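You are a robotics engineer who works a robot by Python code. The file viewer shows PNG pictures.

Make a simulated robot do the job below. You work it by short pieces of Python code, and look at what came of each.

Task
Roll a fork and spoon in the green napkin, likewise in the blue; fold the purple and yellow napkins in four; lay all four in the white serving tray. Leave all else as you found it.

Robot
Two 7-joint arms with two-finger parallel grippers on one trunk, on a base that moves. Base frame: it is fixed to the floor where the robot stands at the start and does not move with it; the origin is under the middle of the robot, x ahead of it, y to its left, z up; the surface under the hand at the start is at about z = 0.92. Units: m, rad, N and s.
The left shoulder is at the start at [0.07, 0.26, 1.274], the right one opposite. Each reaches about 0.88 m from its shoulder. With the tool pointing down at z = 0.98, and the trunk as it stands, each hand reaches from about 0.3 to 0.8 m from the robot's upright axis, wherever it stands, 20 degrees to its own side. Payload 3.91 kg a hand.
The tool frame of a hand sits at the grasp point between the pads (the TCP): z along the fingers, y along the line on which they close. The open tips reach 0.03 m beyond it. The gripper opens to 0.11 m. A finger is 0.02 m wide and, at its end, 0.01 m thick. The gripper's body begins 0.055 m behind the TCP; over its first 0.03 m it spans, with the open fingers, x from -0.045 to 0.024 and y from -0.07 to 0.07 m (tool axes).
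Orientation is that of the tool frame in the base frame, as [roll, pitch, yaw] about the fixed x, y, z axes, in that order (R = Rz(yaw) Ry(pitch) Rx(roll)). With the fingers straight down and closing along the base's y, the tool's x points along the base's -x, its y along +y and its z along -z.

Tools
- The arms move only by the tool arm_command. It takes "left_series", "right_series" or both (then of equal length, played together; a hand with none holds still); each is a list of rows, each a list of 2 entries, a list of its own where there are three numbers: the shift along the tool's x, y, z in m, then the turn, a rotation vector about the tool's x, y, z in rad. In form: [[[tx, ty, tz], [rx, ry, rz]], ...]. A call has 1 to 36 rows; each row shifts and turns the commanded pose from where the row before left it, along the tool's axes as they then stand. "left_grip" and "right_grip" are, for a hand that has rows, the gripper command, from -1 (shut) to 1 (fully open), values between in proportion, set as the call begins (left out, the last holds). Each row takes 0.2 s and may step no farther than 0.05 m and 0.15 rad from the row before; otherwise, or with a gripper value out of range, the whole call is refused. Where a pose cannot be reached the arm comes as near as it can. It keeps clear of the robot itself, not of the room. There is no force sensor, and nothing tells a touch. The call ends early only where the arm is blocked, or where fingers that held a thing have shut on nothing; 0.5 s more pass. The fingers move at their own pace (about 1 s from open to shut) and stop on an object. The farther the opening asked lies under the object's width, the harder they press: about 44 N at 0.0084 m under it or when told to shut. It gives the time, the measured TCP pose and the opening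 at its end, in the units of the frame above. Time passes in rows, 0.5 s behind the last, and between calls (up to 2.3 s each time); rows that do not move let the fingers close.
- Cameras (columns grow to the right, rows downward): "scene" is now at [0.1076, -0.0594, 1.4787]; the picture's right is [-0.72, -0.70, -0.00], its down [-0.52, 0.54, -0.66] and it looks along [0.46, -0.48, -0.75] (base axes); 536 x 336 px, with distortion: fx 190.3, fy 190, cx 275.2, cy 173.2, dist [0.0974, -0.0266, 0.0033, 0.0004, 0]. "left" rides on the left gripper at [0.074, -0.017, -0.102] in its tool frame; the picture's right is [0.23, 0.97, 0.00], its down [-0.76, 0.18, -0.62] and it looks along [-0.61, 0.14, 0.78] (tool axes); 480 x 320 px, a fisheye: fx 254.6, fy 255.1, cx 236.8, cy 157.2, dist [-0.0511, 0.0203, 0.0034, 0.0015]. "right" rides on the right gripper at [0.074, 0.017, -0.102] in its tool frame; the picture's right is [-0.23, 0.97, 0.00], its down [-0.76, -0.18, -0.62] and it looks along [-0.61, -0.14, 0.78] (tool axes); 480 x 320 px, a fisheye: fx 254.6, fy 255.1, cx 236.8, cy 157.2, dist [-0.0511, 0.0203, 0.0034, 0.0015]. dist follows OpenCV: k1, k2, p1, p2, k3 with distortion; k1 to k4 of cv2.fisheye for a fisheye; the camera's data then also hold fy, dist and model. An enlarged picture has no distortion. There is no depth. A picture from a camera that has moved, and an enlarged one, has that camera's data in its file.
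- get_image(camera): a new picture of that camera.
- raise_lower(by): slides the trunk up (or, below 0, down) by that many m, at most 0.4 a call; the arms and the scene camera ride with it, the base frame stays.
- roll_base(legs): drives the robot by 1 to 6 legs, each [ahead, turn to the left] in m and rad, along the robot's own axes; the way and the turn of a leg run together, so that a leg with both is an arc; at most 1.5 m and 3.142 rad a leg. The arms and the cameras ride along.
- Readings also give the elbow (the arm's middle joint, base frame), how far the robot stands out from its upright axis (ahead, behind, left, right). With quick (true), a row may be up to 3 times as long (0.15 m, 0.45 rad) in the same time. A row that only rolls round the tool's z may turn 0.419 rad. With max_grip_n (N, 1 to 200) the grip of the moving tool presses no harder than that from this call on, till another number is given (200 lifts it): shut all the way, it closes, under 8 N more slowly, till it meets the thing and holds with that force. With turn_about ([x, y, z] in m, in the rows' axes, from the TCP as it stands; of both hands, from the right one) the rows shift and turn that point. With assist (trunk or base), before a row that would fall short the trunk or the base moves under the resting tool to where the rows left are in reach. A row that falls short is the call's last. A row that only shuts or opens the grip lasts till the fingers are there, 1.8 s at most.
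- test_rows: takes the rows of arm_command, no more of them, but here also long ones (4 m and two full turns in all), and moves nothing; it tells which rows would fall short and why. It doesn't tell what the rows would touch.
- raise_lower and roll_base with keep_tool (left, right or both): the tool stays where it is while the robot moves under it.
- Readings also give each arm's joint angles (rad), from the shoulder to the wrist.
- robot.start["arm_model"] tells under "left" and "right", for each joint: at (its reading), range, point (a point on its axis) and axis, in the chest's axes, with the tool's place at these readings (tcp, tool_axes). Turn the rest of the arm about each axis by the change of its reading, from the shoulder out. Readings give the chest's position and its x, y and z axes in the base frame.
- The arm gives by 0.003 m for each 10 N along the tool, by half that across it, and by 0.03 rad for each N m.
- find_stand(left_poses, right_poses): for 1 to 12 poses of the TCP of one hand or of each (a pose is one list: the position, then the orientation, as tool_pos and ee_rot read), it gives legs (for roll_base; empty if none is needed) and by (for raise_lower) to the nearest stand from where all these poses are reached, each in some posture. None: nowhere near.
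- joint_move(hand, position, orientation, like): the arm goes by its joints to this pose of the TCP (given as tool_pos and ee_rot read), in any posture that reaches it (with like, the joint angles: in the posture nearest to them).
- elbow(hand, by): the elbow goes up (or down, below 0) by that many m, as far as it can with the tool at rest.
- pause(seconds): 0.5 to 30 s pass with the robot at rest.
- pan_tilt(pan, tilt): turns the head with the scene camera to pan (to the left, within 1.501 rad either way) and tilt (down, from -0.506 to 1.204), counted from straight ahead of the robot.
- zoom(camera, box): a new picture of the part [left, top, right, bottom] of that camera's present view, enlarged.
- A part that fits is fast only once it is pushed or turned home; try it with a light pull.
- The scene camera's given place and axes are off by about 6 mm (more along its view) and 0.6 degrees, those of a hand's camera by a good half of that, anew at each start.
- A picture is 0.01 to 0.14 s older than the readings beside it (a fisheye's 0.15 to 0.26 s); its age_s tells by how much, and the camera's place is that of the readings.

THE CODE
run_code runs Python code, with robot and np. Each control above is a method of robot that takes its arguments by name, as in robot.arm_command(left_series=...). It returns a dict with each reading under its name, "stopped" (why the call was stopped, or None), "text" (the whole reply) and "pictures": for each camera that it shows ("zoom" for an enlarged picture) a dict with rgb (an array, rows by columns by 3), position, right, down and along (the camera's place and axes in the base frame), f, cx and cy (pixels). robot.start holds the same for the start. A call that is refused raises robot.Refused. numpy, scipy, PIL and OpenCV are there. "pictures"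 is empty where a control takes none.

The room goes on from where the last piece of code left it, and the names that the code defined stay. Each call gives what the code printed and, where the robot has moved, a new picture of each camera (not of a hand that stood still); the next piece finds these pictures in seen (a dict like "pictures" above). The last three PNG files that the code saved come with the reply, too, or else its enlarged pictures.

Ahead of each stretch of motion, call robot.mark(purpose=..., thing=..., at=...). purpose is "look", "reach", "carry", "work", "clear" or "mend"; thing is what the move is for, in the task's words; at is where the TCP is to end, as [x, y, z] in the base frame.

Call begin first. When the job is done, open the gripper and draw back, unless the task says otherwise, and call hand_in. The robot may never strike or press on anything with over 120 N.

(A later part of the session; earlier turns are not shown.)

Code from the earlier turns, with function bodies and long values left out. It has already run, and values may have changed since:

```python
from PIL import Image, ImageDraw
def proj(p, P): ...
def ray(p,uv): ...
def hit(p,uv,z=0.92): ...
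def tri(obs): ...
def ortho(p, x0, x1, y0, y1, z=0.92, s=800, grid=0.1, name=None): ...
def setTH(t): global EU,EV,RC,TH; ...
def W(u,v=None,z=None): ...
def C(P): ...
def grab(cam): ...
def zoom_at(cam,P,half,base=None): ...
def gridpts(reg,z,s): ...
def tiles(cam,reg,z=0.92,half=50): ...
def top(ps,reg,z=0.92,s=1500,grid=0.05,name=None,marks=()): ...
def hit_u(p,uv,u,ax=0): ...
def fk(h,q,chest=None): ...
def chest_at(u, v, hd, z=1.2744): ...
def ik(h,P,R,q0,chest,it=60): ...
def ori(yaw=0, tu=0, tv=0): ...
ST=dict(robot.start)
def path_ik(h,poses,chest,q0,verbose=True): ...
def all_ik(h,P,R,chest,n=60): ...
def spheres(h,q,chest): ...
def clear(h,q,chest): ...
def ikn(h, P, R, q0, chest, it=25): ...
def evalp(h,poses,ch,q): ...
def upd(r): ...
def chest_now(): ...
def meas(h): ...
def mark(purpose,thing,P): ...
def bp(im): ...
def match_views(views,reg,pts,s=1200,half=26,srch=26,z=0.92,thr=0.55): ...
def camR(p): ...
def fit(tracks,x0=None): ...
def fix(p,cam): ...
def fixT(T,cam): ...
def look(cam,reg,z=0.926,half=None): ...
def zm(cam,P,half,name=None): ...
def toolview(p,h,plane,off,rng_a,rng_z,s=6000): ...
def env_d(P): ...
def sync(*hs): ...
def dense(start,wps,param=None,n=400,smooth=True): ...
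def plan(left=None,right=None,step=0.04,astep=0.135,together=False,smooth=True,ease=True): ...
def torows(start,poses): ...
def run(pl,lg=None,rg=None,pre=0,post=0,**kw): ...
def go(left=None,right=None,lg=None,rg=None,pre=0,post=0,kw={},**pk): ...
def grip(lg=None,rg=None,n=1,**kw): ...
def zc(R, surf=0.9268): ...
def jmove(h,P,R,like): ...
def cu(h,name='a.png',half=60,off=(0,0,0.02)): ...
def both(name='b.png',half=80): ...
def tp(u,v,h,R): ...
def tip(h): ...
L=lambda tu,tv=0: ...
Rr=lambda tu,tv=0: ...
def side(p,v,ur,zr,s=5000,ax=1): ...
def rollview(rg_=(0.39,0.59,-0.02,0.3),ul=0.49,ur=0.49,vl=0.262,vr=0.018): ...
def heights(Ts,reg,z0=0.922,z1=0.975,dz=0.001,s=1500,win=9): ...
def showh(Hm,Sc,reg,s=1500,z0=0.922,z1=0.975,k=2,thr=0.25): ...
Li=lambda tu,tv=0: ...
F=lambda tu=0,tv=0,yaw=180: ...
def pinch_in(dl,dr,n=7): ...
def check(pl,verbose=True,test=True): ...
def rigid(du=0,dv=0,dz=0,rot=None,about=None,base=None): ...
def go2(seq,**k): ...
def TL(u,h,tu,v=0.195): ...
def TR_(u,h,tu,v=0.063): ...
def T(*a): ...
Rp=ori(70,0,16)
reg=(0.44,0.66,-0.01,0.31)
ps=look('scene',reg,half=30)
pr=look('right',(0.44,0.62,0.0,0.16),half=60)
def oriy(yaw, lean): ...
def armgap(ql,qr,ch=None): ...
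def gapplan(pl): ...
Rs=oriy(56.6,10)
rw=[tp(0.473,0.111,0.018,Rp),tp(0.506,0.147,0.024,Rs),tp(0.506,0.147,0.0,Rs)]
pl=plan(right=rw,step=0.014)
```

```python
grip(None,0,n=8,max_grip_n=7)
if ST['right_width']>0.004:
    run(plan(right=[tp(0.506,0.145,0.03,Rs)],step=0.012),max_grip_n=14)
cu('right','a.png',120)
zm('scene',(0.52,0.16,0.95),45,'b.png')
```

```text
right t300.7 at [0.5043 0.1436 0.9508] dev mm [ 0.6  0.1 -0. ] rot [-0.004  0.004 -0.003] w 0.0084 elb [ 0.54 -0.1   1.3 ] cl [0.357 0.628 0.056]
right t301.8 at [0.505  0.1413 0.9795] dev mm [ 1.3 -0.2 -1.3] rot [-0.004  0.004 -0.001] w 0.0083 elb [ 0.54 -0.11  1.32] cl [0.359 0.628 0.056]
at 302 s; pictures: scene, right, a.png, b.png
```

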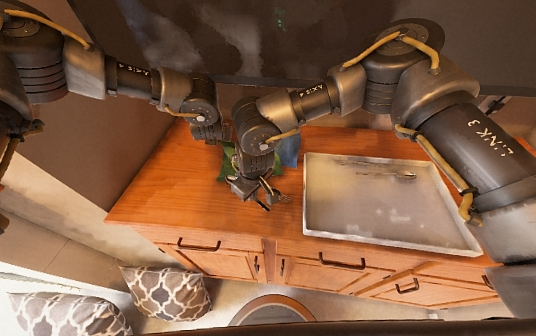

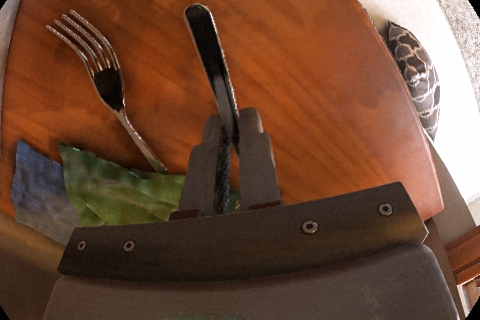

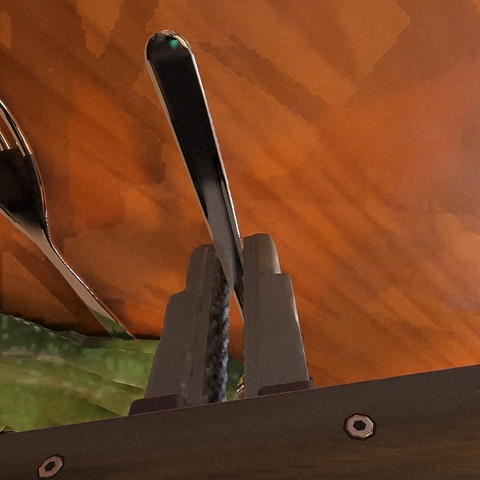

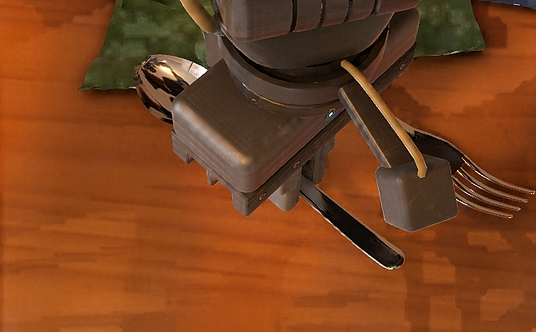

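```python
Rt=oriy(90,10)
rw=[tp(0.505,0.11,0.075,oriy(62,10)),tp(0.50,-0.10,0.08,oriy(86,10)),tp(0.50,-0.19,0.05,Rt),tp(0.50,-0.19,0.008,Rt)]
pl=plan(right=rw,step=0.03);check(pl)
mark('carry','spoon',rw[-1][0])
run(pl)
zm('scene',(0.50,-0.16,0.94),45,'b.png')
```

```text
right 15 rows; err 0.000 margin 0.13 clear L/R/TV/back [0.367 0.332 0.051 0.293] [ 0 12  4  4] q [ 1.77  0.89 -2.12  2.32 -1.02 -0.15  1.49] elb [ 0.48 -0.46  1.31]
right t305.5 at [ 0.5    -0.1952  0.9585] dev mm [-0.  -1.  -0.3] rot [-0.002 -0.    -0.004] w 0.0083 elb [ 0.48 -0.46  1.3 ] cl [0.718 0.33  0.114]
at 305 s; pictures: scene, right, b.png
```

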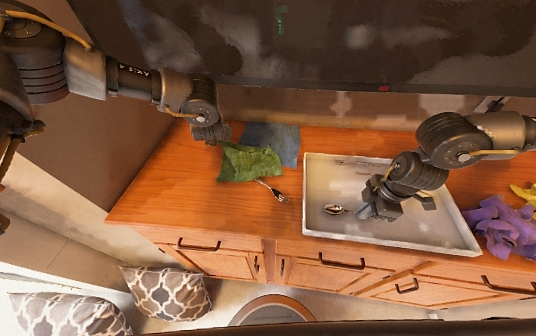

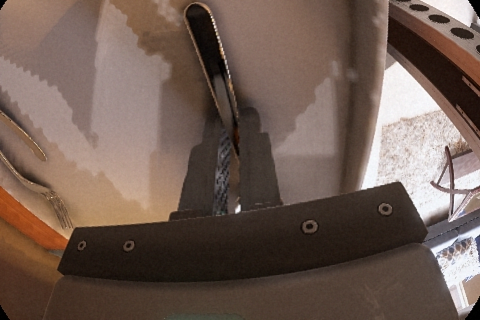

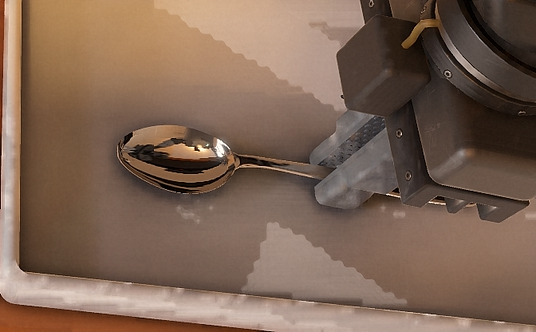

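```python
grip(None,0.02,n=3)
reg=(0.48,0.78,-0.01,0.34)
ps=look('scene',reg,half=30)
top(ps,reg,z=0.93,s=3000,grid=0.02,name='a.png')
```

```text
right t306.4 at [ 0.5002 -0.1941  0.9593] dev mm [0.2 0.1 0.5] rot [-0.002 -0.    -0.004] w 0.0204 elb [ 0.48 -0.46  1.3 ] cl [0.717 0.331 0.113]
at 306 s; pictures: scene, right, a.png
```

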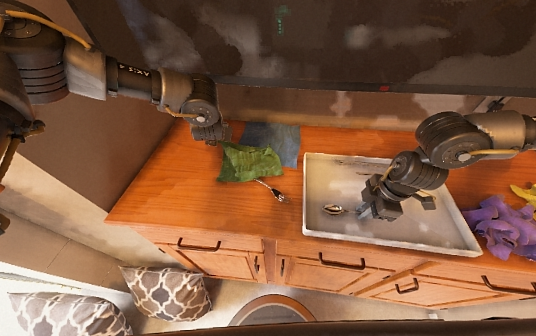

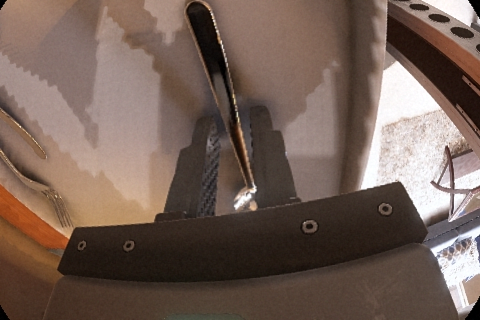

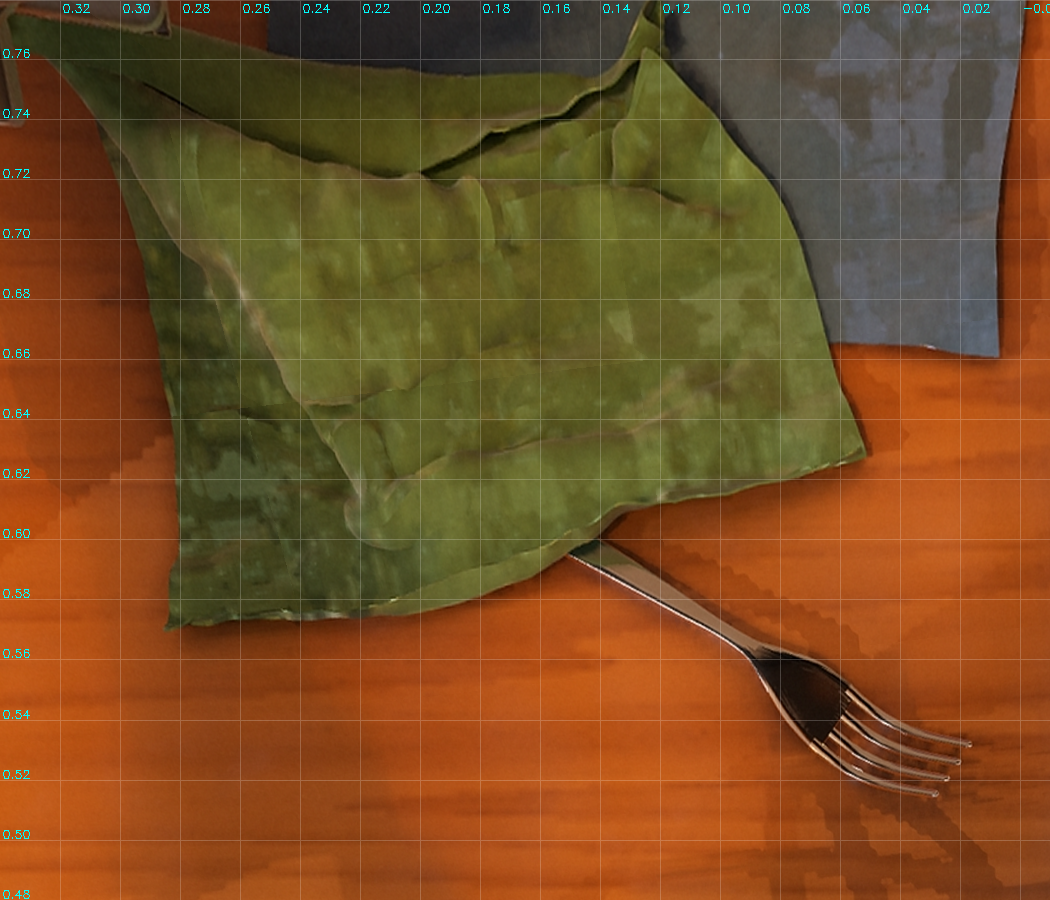

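```python
Rs=oriy(58.5,10)
rw=[tp(0.502,-0.185,0.06,Rt),tp(0.535,-0.03,0.075,oriy(76,10)),tp(0.58,0.115,0.04,Rs),tp(0.583,0.124,0.02,Rs),tp(0.583,0.124,0.0,Rs)]
pl=plan(right=rw,step=0.03);check(pl);gapplan(pl)
mark('reach','fork',rw[-1][0])
run(pl)
cu('right','a.png',60)
```

```text
right 15 rows; err 0.000 margin 0.15 clear L/R/TV/back [0.382 0.329 0.047 0.272] [13  0 10 13] q [ 1.7  -0.01 -2.01  1.59 -1.    0.    2.31] elb [ 0.55 -0.13  1.31]
arm gap min 0.042 at row 13, end 0.043
right t309.9 at [0.582  0.1205 0.9508] dev mm [ 1.2  0.  -0. ] rot [-0.002 -0.005 -0.001] w 0.0202 elb [ 0.56 -0.14  1.3 ] cl [0.382 0.622 0.046]
at 310 s; pictures: scene, right, a.png
```

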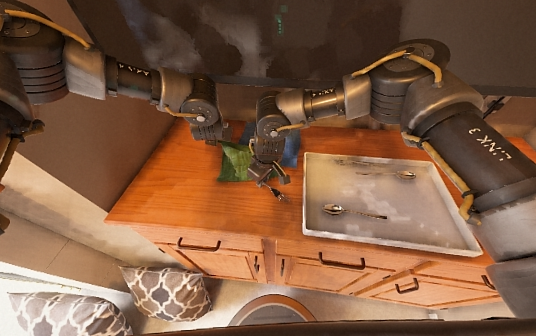

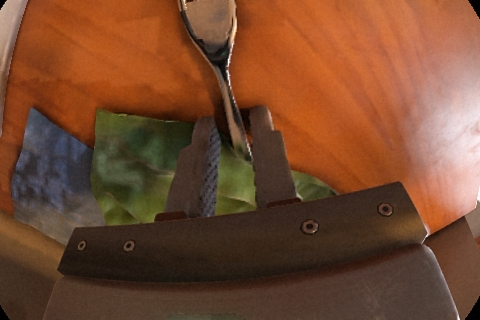

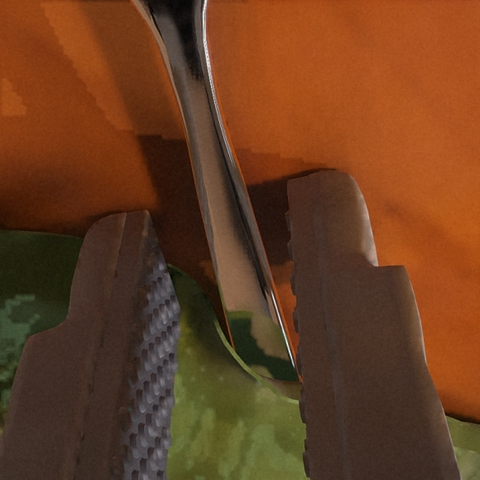

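```python
pinch_in(None,[-0.0016,-0.0026,0],n=6)
if ST['right_width']>0.004:
    run(plan(right=[tp(0.565,0.118,0.008,Rs),tp(0.535,0.112,0.03,Rs)],step=0.012),max_grip_n=14)
cu('right','a.png',130)
zm('scene',(0.56,0.12,0.95),45,'b.png')
```

```text
right t312.7 at [0.5807 0.1186 0.9508] dev mm [ 1.4  0.8 -0. ] rot [-0.003 -0.004 -0.003] w 0.0085 elb [ 0.56 -0.14  1.3 ] cl [0.383 0.622 0.044]
right t314.2 at [0.5341 0.109  0.9795] dev mm [ 1.2  0.5 -1.3] rot [-0.002  0.003 -0.004] w 0.0078 elb [ 0.56 -0.15  1.31] cl [0.393 0.62  0.044]
at 314 s; pictures: scene, right, a.png, b.png
```

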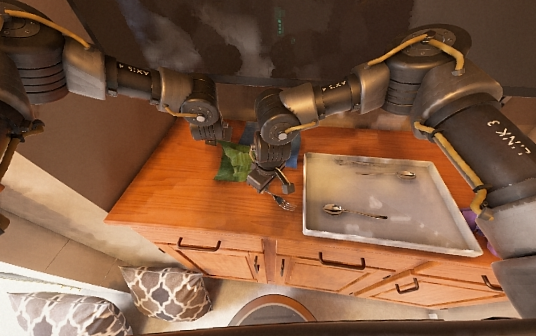

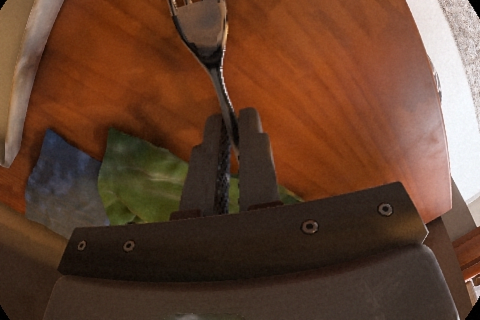

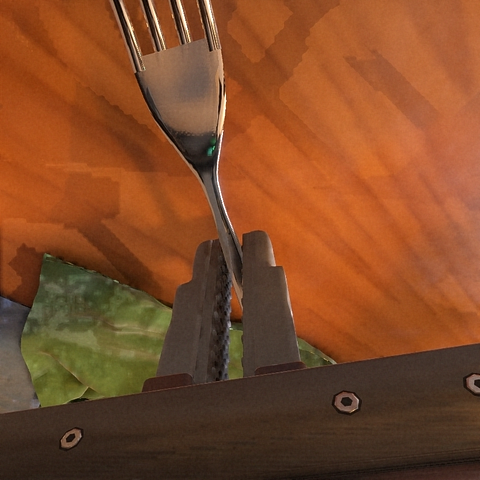

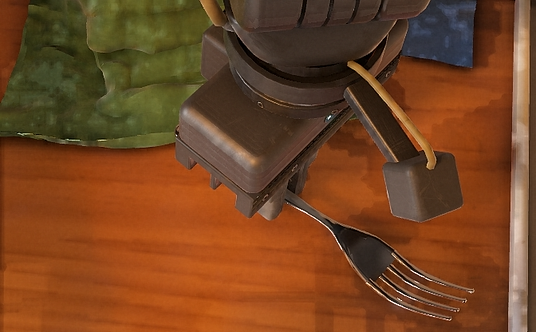

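```python
rw=[tp(0.537,0.10,0.075,oriy(62,10)),tp(0.56,-0.08,0.08,oriy(86,10)),tp(0.56,-0.15,0.05,Rt),tp(0.56,-0.15,0.008,Rt)]
pl=plan(right=rw,step=0.03);check(pl)
mark('carry','fork',rw[-1][0])
run(pl)
grip(None,0.02,n=3)
reg=(0.52,0.84,0.0,0.36)
ps=look('scene',reg,half=30)
top(ps,reg,z=0.93,s=2800,grid=0.02,name='a.png')
zm('left',(0.75,0.14,0.935),70,'b.png')
```

```text
right 13 rows; err 0.000 margin 0.35 clear L/R/TV/back [0.396 0.378 0.046 0.286] [ 0 10  0 11] q [ 1.77  0.74 -2.1   2.09 -0.98 -0.04  1.45] elb [ 0.51 -0.41  1.32]
right t317.3 at [ 0.5601 -0.1541  0.9587] dev mm [ 0.1  0.  -0.1] rot [-0.006 -0.    -0.006] w 0.0078 elb [ 0.51 -0.41  1.3 ] cl [0.677 0.378 0.061]
right t318.5 at [ 0.5603 -0.1542  0.9587] dev mm [ 0.3  0.  -0.1] rot [-0.006 -0.002 -0.006] w 0.0198 elb [ 0.51 -0.41  1.3 ] cl [0.676 0.378 0.061]
at 319 s; pictures: scene, right, a.png, b.png
```

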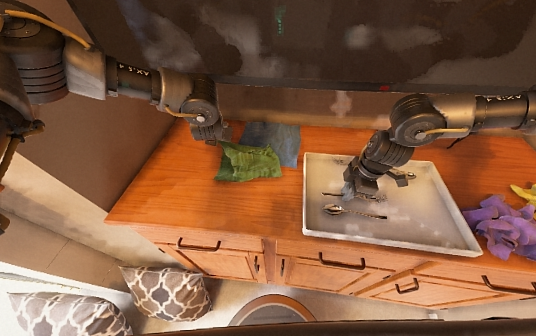

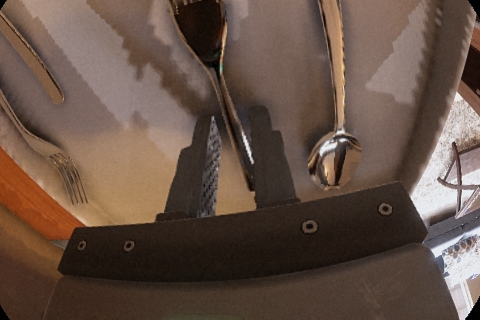

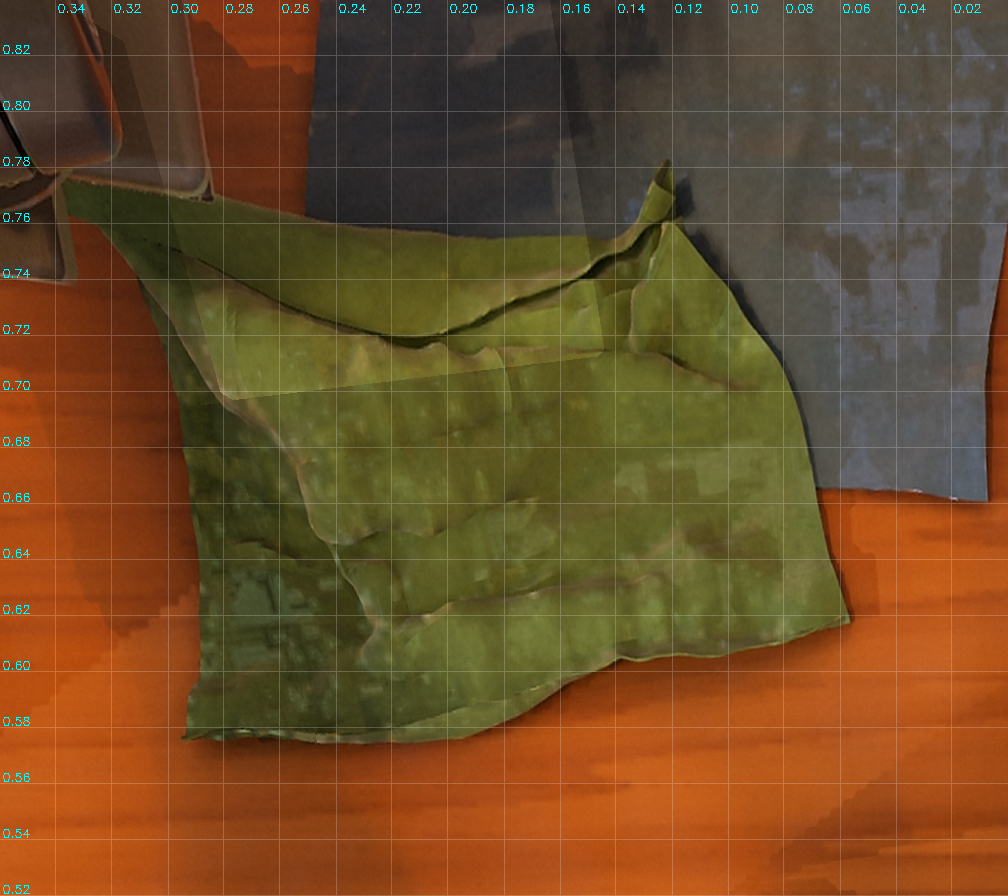

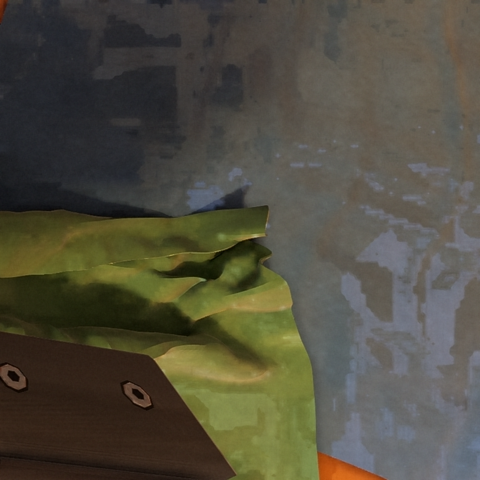

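```python
lw=[tp(0.755,0.305,0.018,F(44,17))]
rw=[tp(0.56,-0.145,0.06,Rt),tp(0.59,-0.04,0.075,Rr(4,4))]
pl=plan(left=lw,right=rw,step=0.025);check(pl)
mark('mend','green napkin',lw[-1][0])
run(pl)
grip(0.024,None,n=3)
Rl=L(0,12);R_r=Rr(6,0)
lw=[tp(0.725,0.30,0.06,ori(190,40,17)),tp(0.64,0.285,0.075,ori(240,16,14)),tp(0.598,0.275,0.03,Rl)]
rw=[tp(0.625,0.05,0.06,R_r),tp(0.635,0.08,0.03,R_r)]
pl=plan(left=lw,right=rw,step=0.03);check(pl);gapplan(pl)
run(pl,lg=0.012,rg=0.012)
reg=(0.52,0.84,0.0,0.36)
ps=look('scene',reg,half=30)
top(ps,reg,z=0.93,s=2800,grid=0.02,name='a.png')
both('b.png',120)
```

```text
left 8 rows; err 0.000 margin 0.38 clear L/R/TV/back [0.058 1.055 0.04  0.172] [7 0 5 7] q [ 1.59  0.26 -2.03  1.46 -0.97 -0.75 -0.57] elb [0.46 0.42 1.27]
right 8 rows; err 0.000 margin 0.37 clear L/R/TV/back [0.554 0.375 0.047 0.263] [7 1 7 7] q [ 1.91  0.36 -2.04  1.96 -1.07  0.09  1.72] elb [ 0.55 -0.28  1.38]
left t320.6 at [0.7381 0.3001 0.9614] dev mm [-0.5  1.4 -0.1] rot [ 0.002 -0.001  0.002] w 0.002 elb [0.47 0.41 1.29] cl [0.072 1.062 0.043]
right t320.6 at [ 0.5886 -0.0418  1.0253] dev mm [ 0.2 -0.1 -0.8] rot [-0.004  0.001 -0.001] w 0.0198 elb [ 0.55 -0.28  1.36] cl [0.553 0.507 0.046]
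left t321.8 at [0.7385 0.3004 0.962 ] dev mm [-0.1  1.8  0.5] rot [ 0.002 -0.001  0.002] w 0.024 elb [0.47 0.4  1.29] cl [0.073 1.061 0.043]
left 14 rows; err 0.000 margin 0.19 clear L/R/TV/back [0.059 1.023 0.036 0.177] [ 1 11 11  0] q [ 1.84  0.14 -2.19  1.57 -1.19  0.19  1.22] elb [0.47 0.38 1.36]
right 14 rows; err 0.000 margin 0.33 clear L/R/TV/back [0.419 0.515 0.02  0.221] [13  0 10 13] q [ 1.8  -0.03 -2.11  1.46 -1.06  0.18  1.66] elb [ 0.55 -0.13  1.35]
arm gap min 0.021 at row 13, end 0.021
left t325.2 at [0.5979 0.2721 0.9813] dev mm [-0.1  2.1  0.6] rot [0.002 0.    0.004] w 0.0119 elb [0.47 0.38 1.35] cl [0.095 1.027 0.038]
right t325.2 at [0.6331 0.0796 0.9798] dev mm [ 0.6 -0.4 -1.3] rot [-0.004  0.002 -0.007] w 0.0138 elb [ 0.55 -0.13  1.33] cl [0.419 0.623 0.024]
at 325 s; pictures: scene, right, left, a.png, b.png
```

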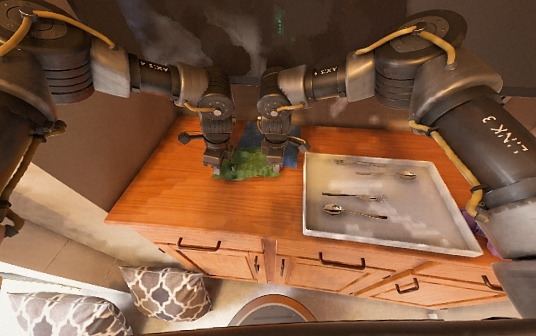

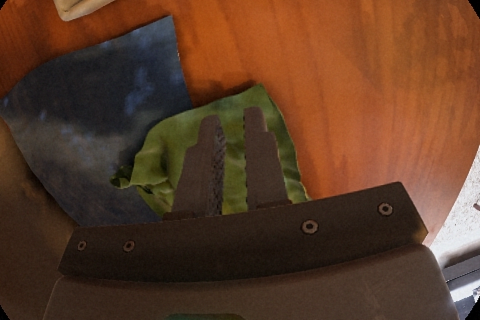

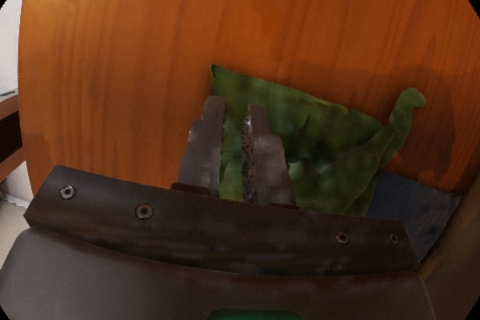

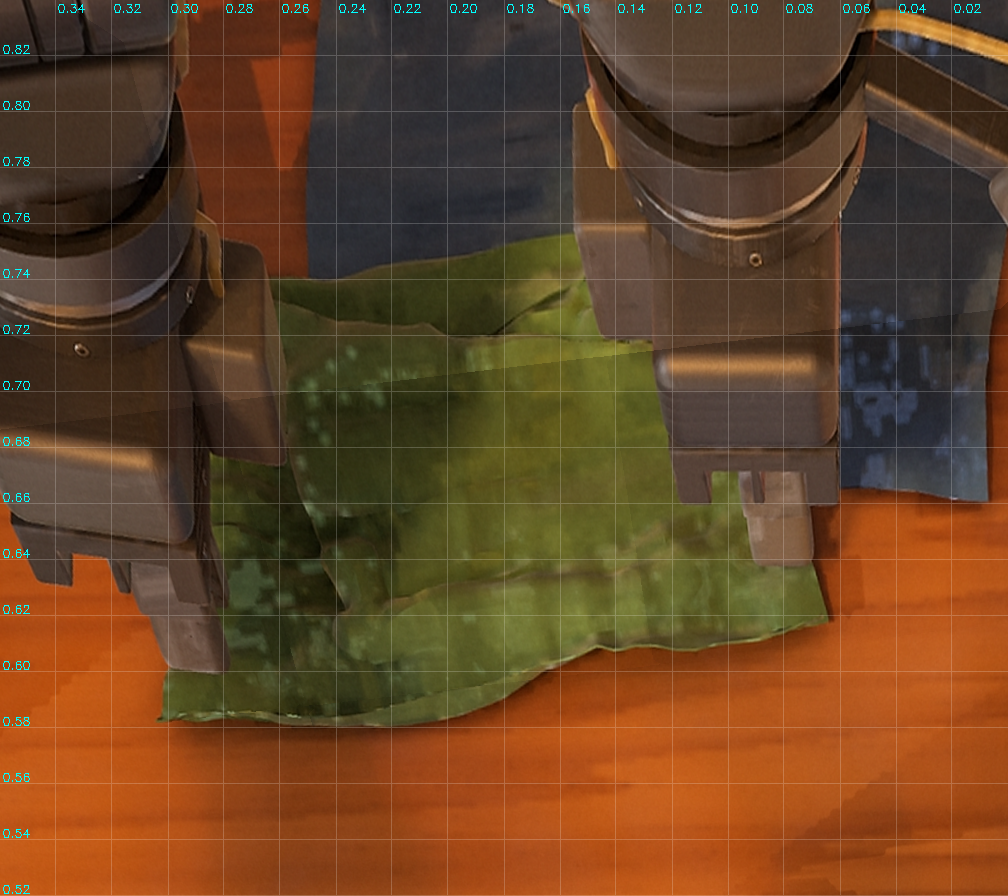

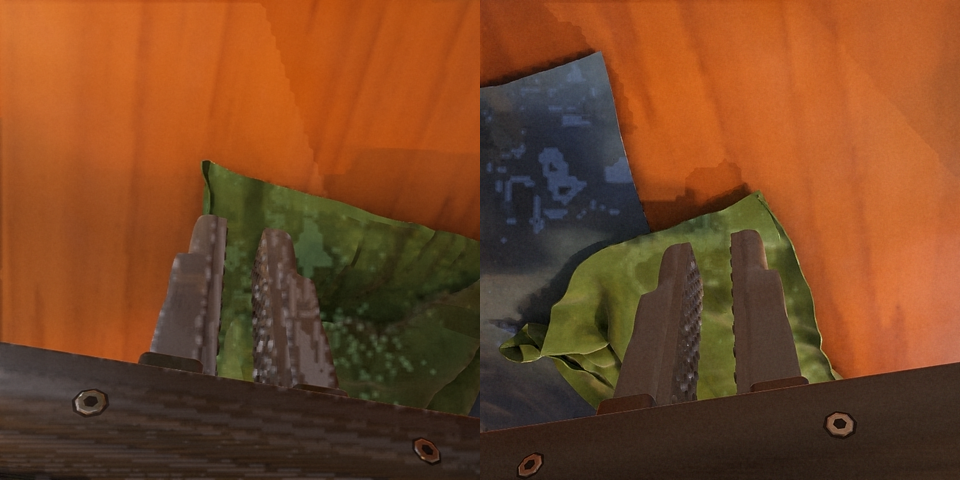

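```python
Rl0=ori(278,0,8);Rr0=ori(98,5,0)
pl=plan(left=[tp(0.609,0.284,0.012,Rl0),tp(0.609,0.284,-0.001,Rl0)],right=[tp(0.642,0.083,0.012,Rr0),tp(0.642,0.083,-0.002,Rr0)],step=0.012);check(pl);gapplan(pl)
run(pl)
lw=[tp(0.44,0.238,-0.0015,L(0,4))];rw=[tp(0.438,0.030,-0.003,Rr(0,0))]
pl=plan(left=lw,right=rw,together=True,step=0.024);check(pl)
mark('mend','green napkin',lw[-1][0])
run(pl)
lw=[tp(0.45,0.238,0.04,L(0,4)),tp(0.53,0.245,0.075,L(0,4))];rw=[tp(0.45,0.030,0.04,Rr(0,0)),tp(0.53,0.025,0.075,Rr(0,0))]
pl=plan(left=lw,right=rw,together=True,step=0.03);check(pl)
run(pl)
reg=(0.39,0.70,-0.02,0.30)
ps=look('scene',reg,half=30)
top(ps,reg,z=0.93,s=3000,grid=0.02,name='a.png')
both('b.png',130)
```

```text
left 5 rows; err 0.000 margin 0.27 clear L/R/TV/back [0.082 1.03  0.028 0.236] [3 0 4 3] q [ 1.76  0.19 -2.19  1.5  -1.13  0.17  1.28] elb [0.47 0.39 1.33]
right 5 rows; err 0.000 margin 0.34 clear L/R/TV/back [0.416 0.624 0.021 0.214] [2 0 4 2] q [ 1.72 -0.04 -2.1   1.36 -1.07  0.16  1.44] elb [ 0.55 -0.12  1.31]
arm gap min 0.025 at row 0, end 0.046
left t327.0 at [0.6089 0.2826 0.9524] dev mm [-0.1  1.9  2.4] rot [-0.003  0.002  0.   ] w 0.0119 elb [0.47 0.4  1.32] cl [0.076 1.056 0.026]
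right t327.0 at [0.6407 0.0831 0.9517] dev mm [0.8 0.1 2.6] rot [-0.002  0.003 -0.002] w 0.0114 elb [ 0.55 -0.12  1.31] cl [0.415 0.626 0.019]
left 10 rows; err 0.000 margin 0.30 clear L/R/TV/back [0.055 1.032 0.035 0.245] [6 9 0 0] q [ 1.79  0.25 -2.15  2.2  -1.09 -0.1   1.71] elb [0.46 0.42 1.34]
right 10 rows; err 0.000 margin 0.36 clear L/R/TV/back [0.419 0.619 0.028 0.225] [0 5 0 0] q [ 1.75  0.   -2.05  2.14 -1.07 -0.09  2.23] elb [ 0.55 -0.14  1.33]
left t329.5 at [0.4398 0.2384 0.9519] dev mm [-0.2  2.   2.3] rot [0.003 0.002 0.002] w 0.0119 elb [0.46 0.43 1.32] cl [0.049 1.033 0.144]
right t329.5 at [0.4397 0.0306 0.9508] dev mm [1.7 0.6 2.6] rot [-0.002  0.    -0.004] w 0.0116 elb [ 0.56 -0.15  1.3 ] cl [0.466 0.619 0.042]
left 6 rows; err 0.000 margin 0.29 clear L/R/TV/back [0.053 1.032 0.092 0.316] [0 0 5 5] q [ 1.97  0.26 -2.13  1.93 -1.09  0.2   1.46] elb [0.44 0.41 1.4 ]
right 6 rows; err 0.000 margin 0.31 clear L/R/TV/back [0.469 0.603 0.045 0.287] [0 5 0 0] q [ 1.94  0.12 -2.04  1.96 -1.05  0.19  1.95] elb [ 0.54 -0.19  1.4 ]
left t331.4 at [0.5297 0.2445 1.0276] dev mm [-0.3  1.2  1.5] rot [0.005 0.006 0.   ] w 0.0119 elb [0.44 0.43 1.38] cl [0.049 1.038 0.091]
right t331.4 at [0.5308 0.0246 1.0253] dev mm [ 0.8 -0.4 -0.9] rot [-0.004  0.004 -0.004] w 0.0116 elb [ 0.55 -0.2   1.36] cl [0.473 0.592 0.046]
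at 331 s; pictures: scene, right, left, a.png, b.png
```

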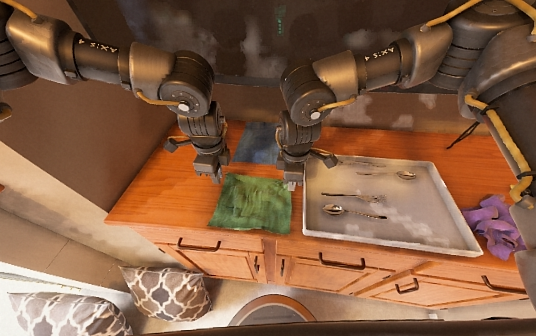

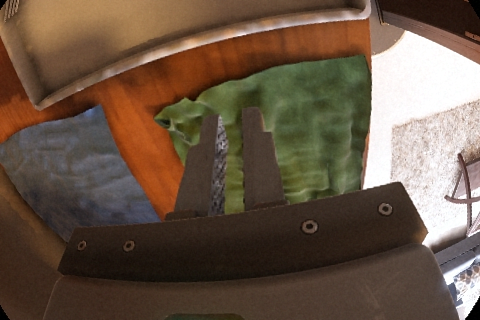

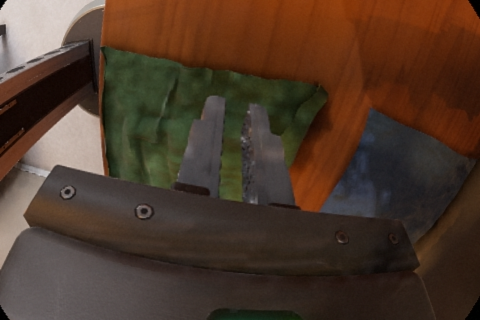

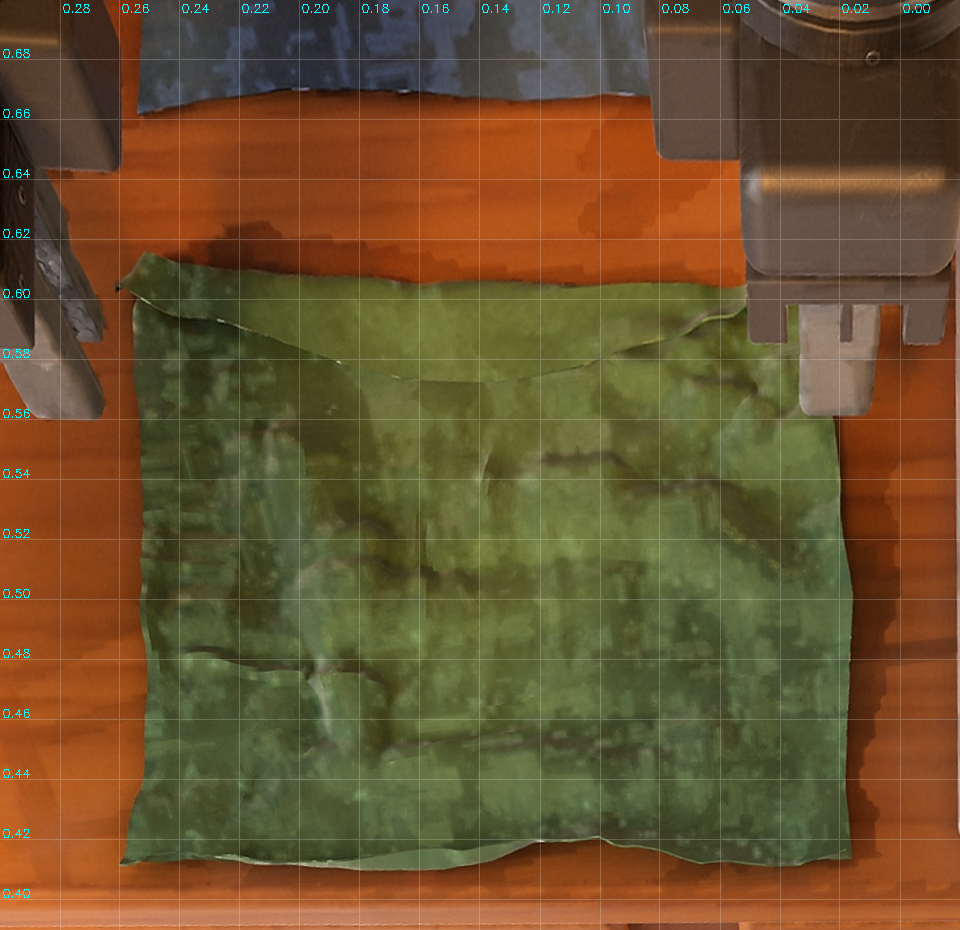

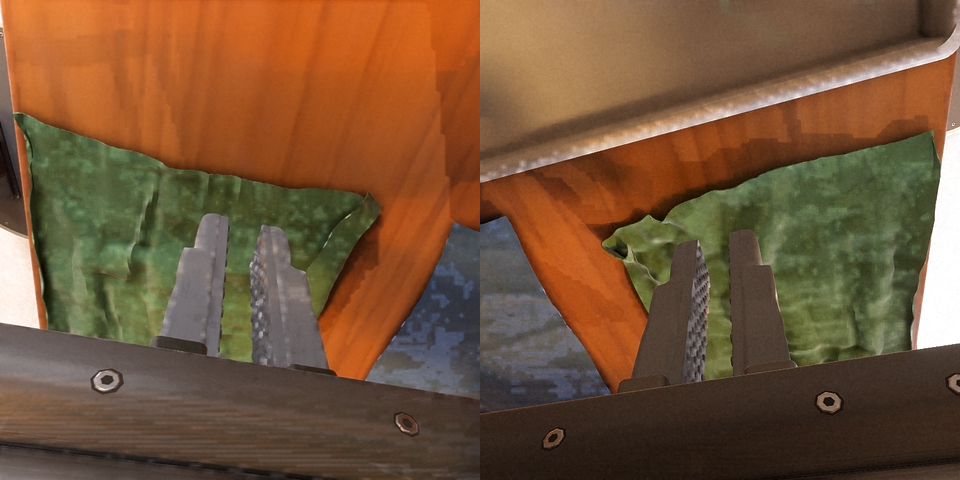

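```python
Rl=L(2.3,0)
lw=[tp(0.555,0.18,0.05,Rl),tp(0.5695,0.145,0.02,Rl),tp(0.5695,0.145,-0.0007,Rl)]
rw=[tp(0.55,-0.08,0.075,oriy(90,6)),tp(0.56,-0.15,0.05,oriy(90,10))]
pl=plan(left=lw,right=rw,step=0.022);check(pl);gapplan(pl)
mark('work','green napkin',lw[-1][0])
run(pl,lg=0.015,rg=0.019)
cu('left','a.png',90)
```

```text
left 10 rows; err 0.000 margin 0.29 clear L/R/TV/back [0.058 0.957 0.072 0.28 ] [0 9 6 8] q [ 1.76  0.04 -2.1   1.65 -1.03  0.11  1.45] elb [0.48 0.34 1.33]
right 10 rows; err 0.000 margin 0.30 clear L/R/TV/back [0.486 0.378 0.049 0.286] [0 9 0 9] q [ 1.88  0.74 -2.1   2.13 -1.01  0.04  1.5 ] elb [ 0.51 -0.41  1.35]
arm gap min 0.095 at row 0, end 0.215
left t333.9 at [0.5683 0.1464 0.9518] dev mm [-0.3  1.4  1.3] rot [0.005 0.004 0.002] w 0.0149 elb [0.48 0.35 1.31] cl [0.131 0.958 0.072]
right t333.9 at [ 0.5596 -0.1544  1.0006] dev mm [-0.4 -0.3 -0.2] rot [-0.009  0.002 -0.001] w 0.0186 elb [ 0.51 -0.42  1.33] cl [0.678 0.372 0.066]
at 334 s; pictures: scene, right, left, a.png
```

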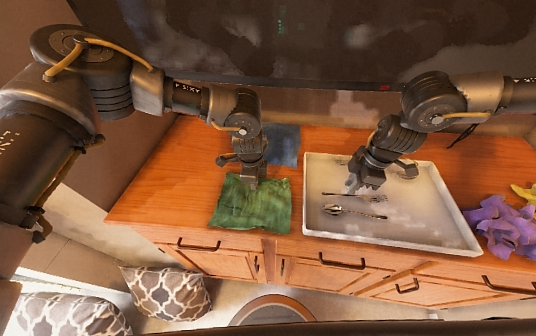

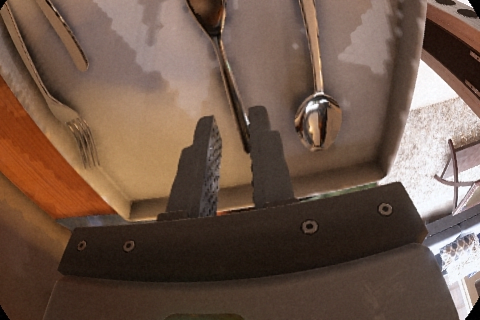

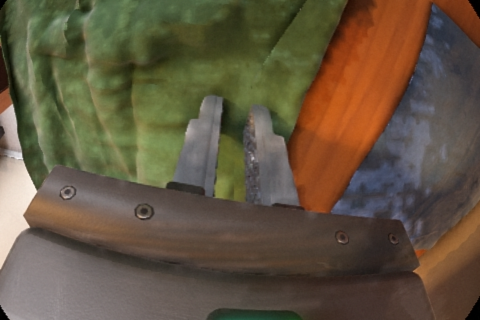

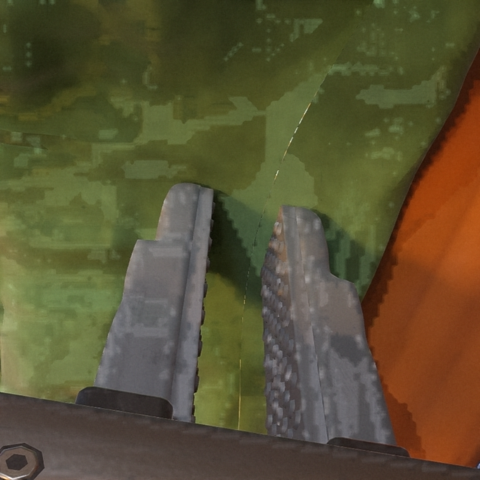

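```python
run({'left':[tp(0.5695+0.008,0.145,-0.0014,L(1.7,0)),tp(0.5695+0.0165,0.145,-0.0014,L(1.2,0))]},lg=0.048)
cu('left','a.png',130)
```

```text
left t334.9 at [0.5852 0.1461 0.9517] dev mm [-0.3  1.1  1.9] rot [0.002 0.003 0.002] w 0.048 elb [0.48 0.34 1.32] cl [0.141 0.958 0.056]
at 335 s; pictures: scene, left, a.png
```

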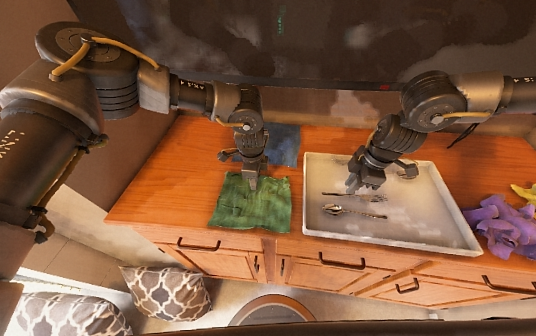

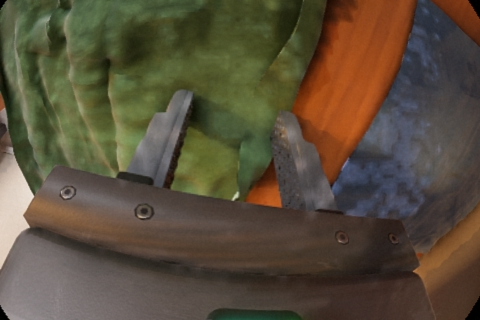

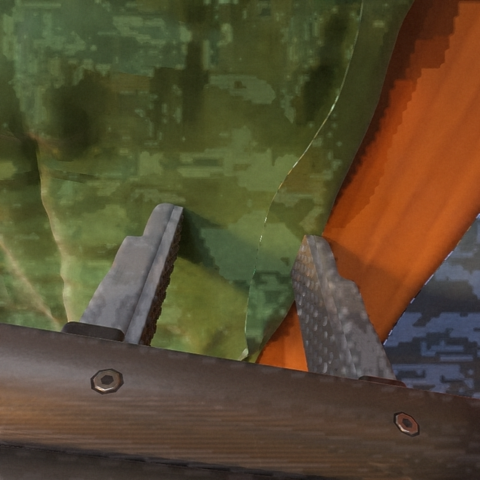

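```python
lw=[tp(0.586,0.15,0.02,L(1,0)),tp(0.59,0.235,0.05,L(2,3))]
pl=plan(left=lw,step=0.022);check(pl)
run(pl)
reg=(0.52,0.66,-0.02,0.30)
ps=look('scene',reg,half=28)
top(ps,reg,z=0.93,s=3300,grid=0.02,name='a.png')
zm('scene',(0.59,0.04,0.935),28,'b.png')
zm('left',(0.60,0.24,0.93),45,'c.png')
```

```text
left 7 rows; err 0.000 margin 0.37 clear L/R/TV/back [0.083 0.958 0.043 0.259] [6 0 6 6] q [ 1.88  0.2  -2.14  1.68 -1.08  0.2   1.3 ] elb [0.46 0.39 1.37]
left t336.7 at [0.5889 0.2354 1.0015] dev mm [-0.2  1.6  0.3] rot [-0.     0.003  0.003] w 0.0479 elb [0.46 0.4  1.36] cl [0.074 1.033 0.042]
at 337 s; pictures: scene, left, a.png, b.png, c.png
```

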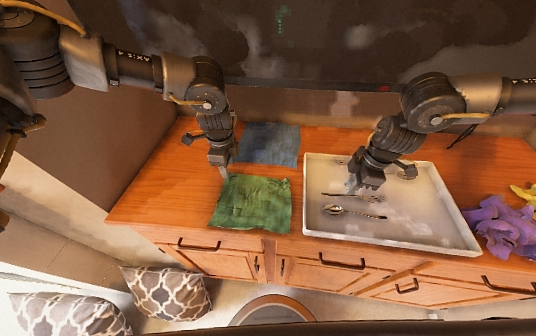

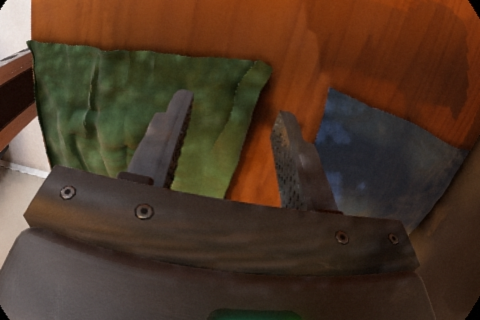

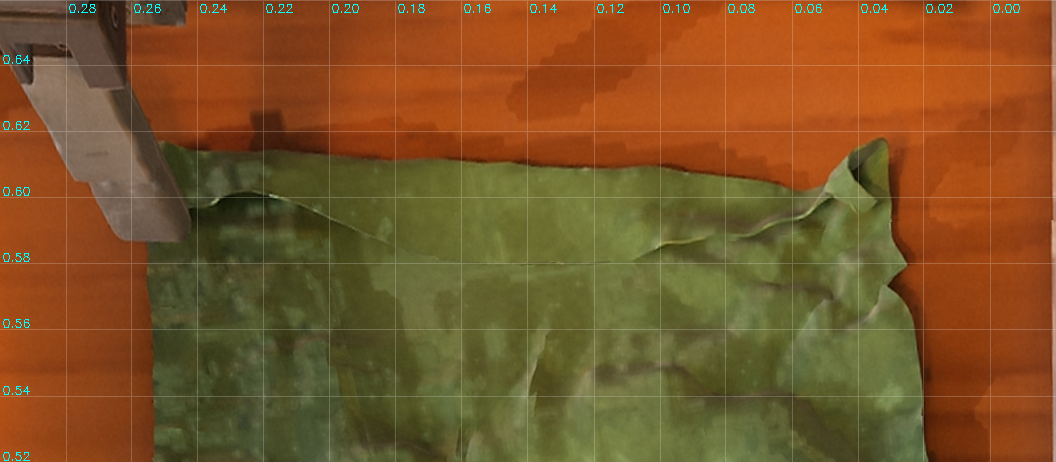

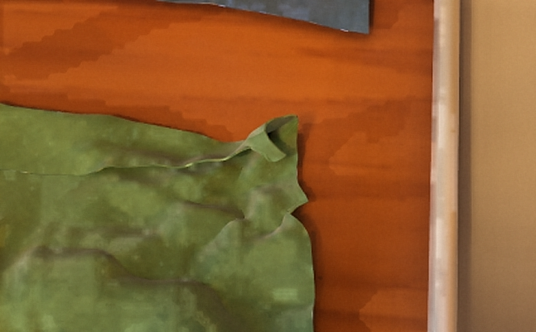

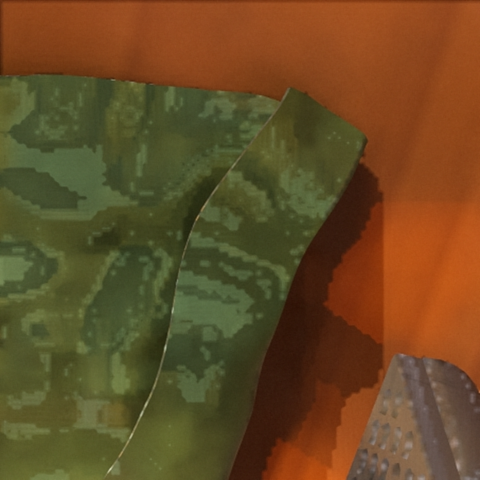

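```python
reg=(0.46,0.60,-0.30,-0.05)
pr=look('right',reg,half=70)
ps=look('scene',reg,half=30)
Image.fromarray(np.vstack([top(ps,reg,z=0.936,s=3600,grid=0.02),top(pr,reg,z=0.936,s=3600,grid=0.02)])).save('a.png')
ch=chest_now()
qr=evalp('right',[tp(0.52,0.0,0.05,oriy(92,10)),tp(0.485,0.16,0.003,oriy(92.7,10))],ch,np.array(ST['right_joint angles']))
for P,R in [tp(0.45,0.31,0.08,L(0,10)),tp(0.42,0.33,0.08,L(-5,10)),tp(0.40,0.34,0.08,L(-8,8)),tp(0.42,0.36,0.08,L(-8,16))]:
    ql=evalp('left',[(P,R)],ch,np.array(ST['left_joint angles']));print('  gap',round(armgap(ql,qr),3))
```

```text
r [ 0.52014545 -0.00416502  1.00083539] e0.000 m0.41 q [ 1.84  0.33 -2.01  2.1  -0.98 -0.    1.85] elb [ 0.55 -0.26  1.36] cl [0.526 0.527 0.046]
r [0.48519632 0.15583707 0.95383539] e0.000 m0.30 q [ 1.69 -0.1  -1.95  1.75 -1.   -0.01  1.95] elb [ 0.54 -0.1   1.31] cl [0.366 0.628 0.057]
l [0.45       0.30583244 1.03083539] e0.000 m0.24 q [ 2.05  0.36 -2.2   2.27 -1.13  0.09  1.62] elb [0.41 0.45 1.43] cl [0.026 1.075 0.172]
  gap 0.055
l [0.42208113 0.32583774 1.03074452] e0.000 m0.19 q [ 2.05  0.42 -2.22  2.32 -1.14  0.14  1.59] elb [0.4  0.47 1.42] cl [0.006 1.095 0.183]
  gap 0.077
l [0.4033293  0.3366707  1.03073363] e0.000 m0.16 q [ 2.05  0.49 -2.21  2.35 -1.14  0.18  1.56] elb [0.39 0.5  1.42] cl [-0.012  1.115  0.192]
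  gap 0.094
l [0.42329686 0.35340629 1.03003974] e0.000 m0.24 q [ 2.06  0.39 -2.28  2.27 -1.19  0.19  1.54] elb [0.41 0.46 1.43] cl [0.015 1.095 0.173]
  gap 0.078
at 337 s; pictures: a.png
```

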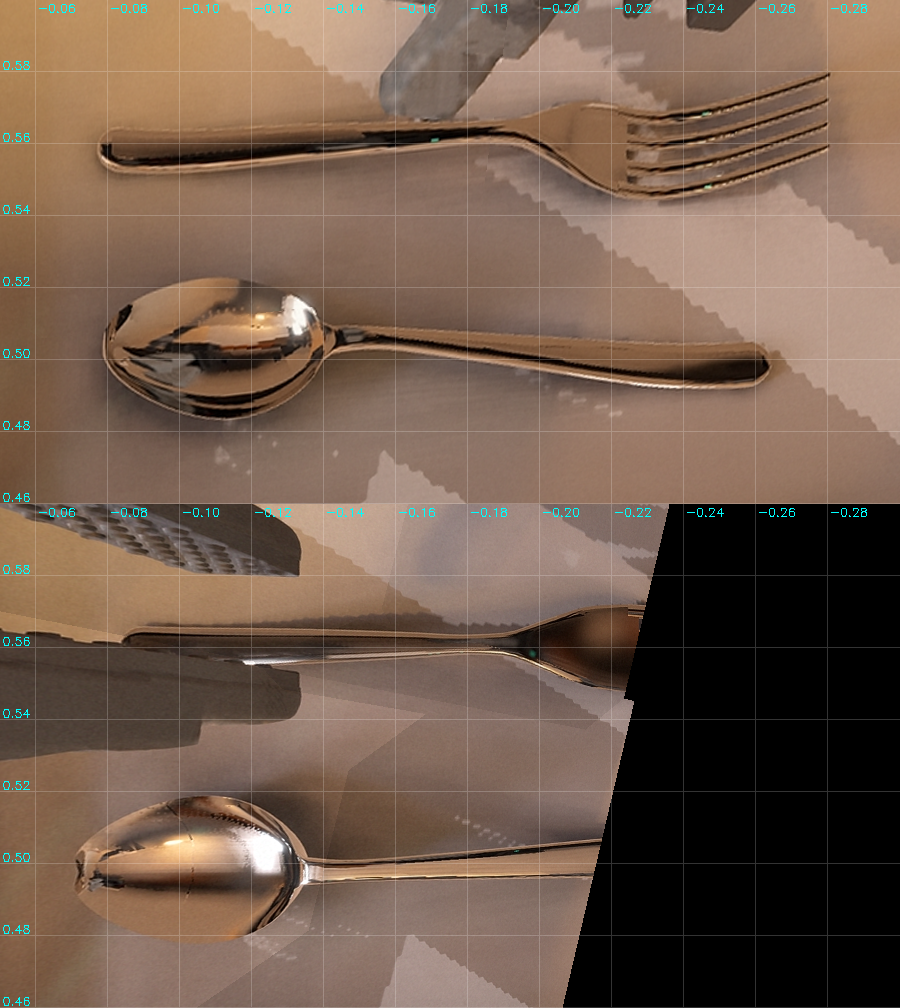

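```python
Rt=oriy(90,10)
lw=[tp(0.53,0.28,0.08,L(0,10)),tp(0.45,0.315,0.08,L(0,14))]
rw=[tp(0.5595,-0.15,0.0068,Rt)]
pl=plan(left=lw,right=rw,step=0.025);check(pl)
mark('reach','fork',rw[-1][0])
run(pl,lg=0.03)
cu('right','a.png',60)
```

```text
left 8 rows; err 0.000 margin 0.24 clear L/R/TV/back [0.045 1.033 0.048 0.267] [7 0 0 0] q [ 2.05  0.31 -2.22  2.27 -1.16  0.09  1.66] elb [0.42 0.43 1.43]
right 8 rows; err 0.000 margin 0.37 clear L/R/TV/back [0.678 0.371 0.062 0.286] [6 0 7 0] q [ 1.73  0.75 -2.04  2.09 -1.03 -0.05  1.44] elb [ 0.51 -0.41  1.31]
left t338.9 at [0.4505 0.3107 1.0313] dev mm [0.5 1.5 0.8] rot [-0.001 -0.002  0.001] w 0.0289 elb [0.42 0.45 1.41] cl [0.031 1.063 0.172]
right t338.9 at [ 0.5598 -0.1544  0.9573] dev mm [ 0.3 -0.2 -0.3] rot [-0.009  0.002 -0.001] w 0.0186 elb [ 0.51 -0.41  1.3 ] cl [0.677 0.377 0.061]
at 339 s; pictures: scene, right, left, a.png
```

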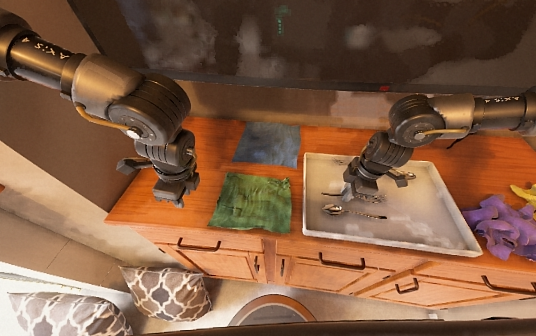

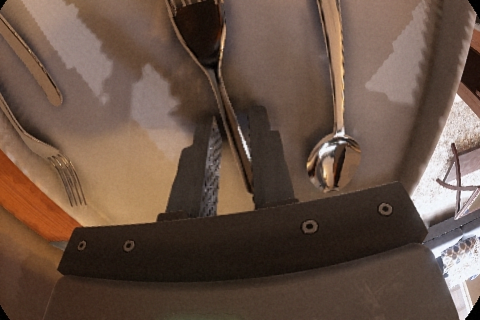

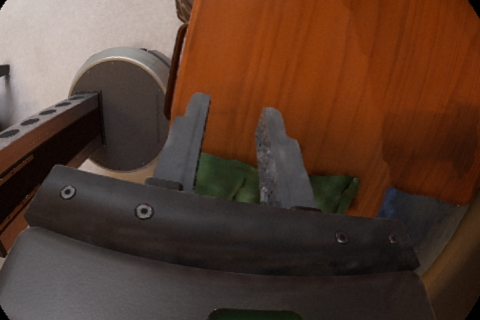

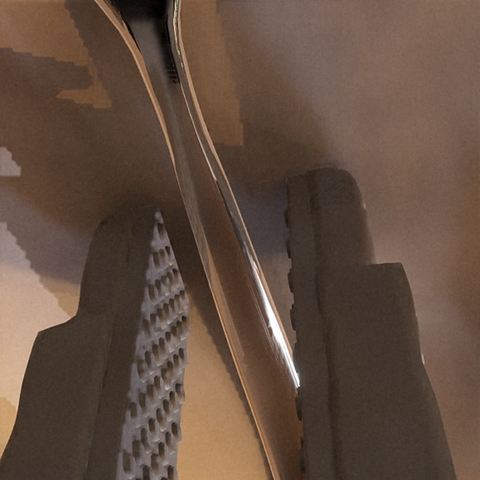

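```python
grip(None,0,n=7,max_grip_n=7)
assert ST['right_width']>0.005
Rp=oriy(92.7,10)
rw=[tp(0.5595,-0.15,0.035,Rt),tp(0.55,-0.12,0.075,Rt),tp(0.495,0.12,0.075,Rp),tp(0.485,0.1615,0.035,Rp),tp(0.485,0.1615,0.004,Rp)]
pl=plan(right=rw,step=0.03);check(pl);gapplan(pl)
mark('carry','fork',rw[-1][0])
run(pl,max_grip_n=14)
cu('right','a.png',130)
zm('scene',(0.49,0.13,0.94),48,'b.png')
```

```text
right t341.1 at [ 0.5591 -0.1546  0.9572] dev mm [-0.4 -0.4 -0.4] rot [-0.009  0.002 -0.001] w 0.0085 elb [ 0.51 -0.41  1.3 ] cl [0.677 0.377 0.061]
right 16 rows; err 0.000 margin 0.28 clear L/R/TV/back [0.364 0.374 0.048 0.286] [14  0  8  0] q [ 1.72 -0.12 -1.99  1.75 -0.96  0.    1.96] elb [ 0.54 -0.09  1.32]
arm gap min 0.036 at row 13, end 0.046
right t344.7 at [0.4864 0.1573 0.9534] dev mm [ 1.2 -0.  -1.4] rot [-0.009  0.003 -0.006] w 0.0078 elb [ 0.54 -0.1   1.3 ] cl [0.364 0.628 0.056]
at 345 s; pictures: scene, right, a.png, b.png
```

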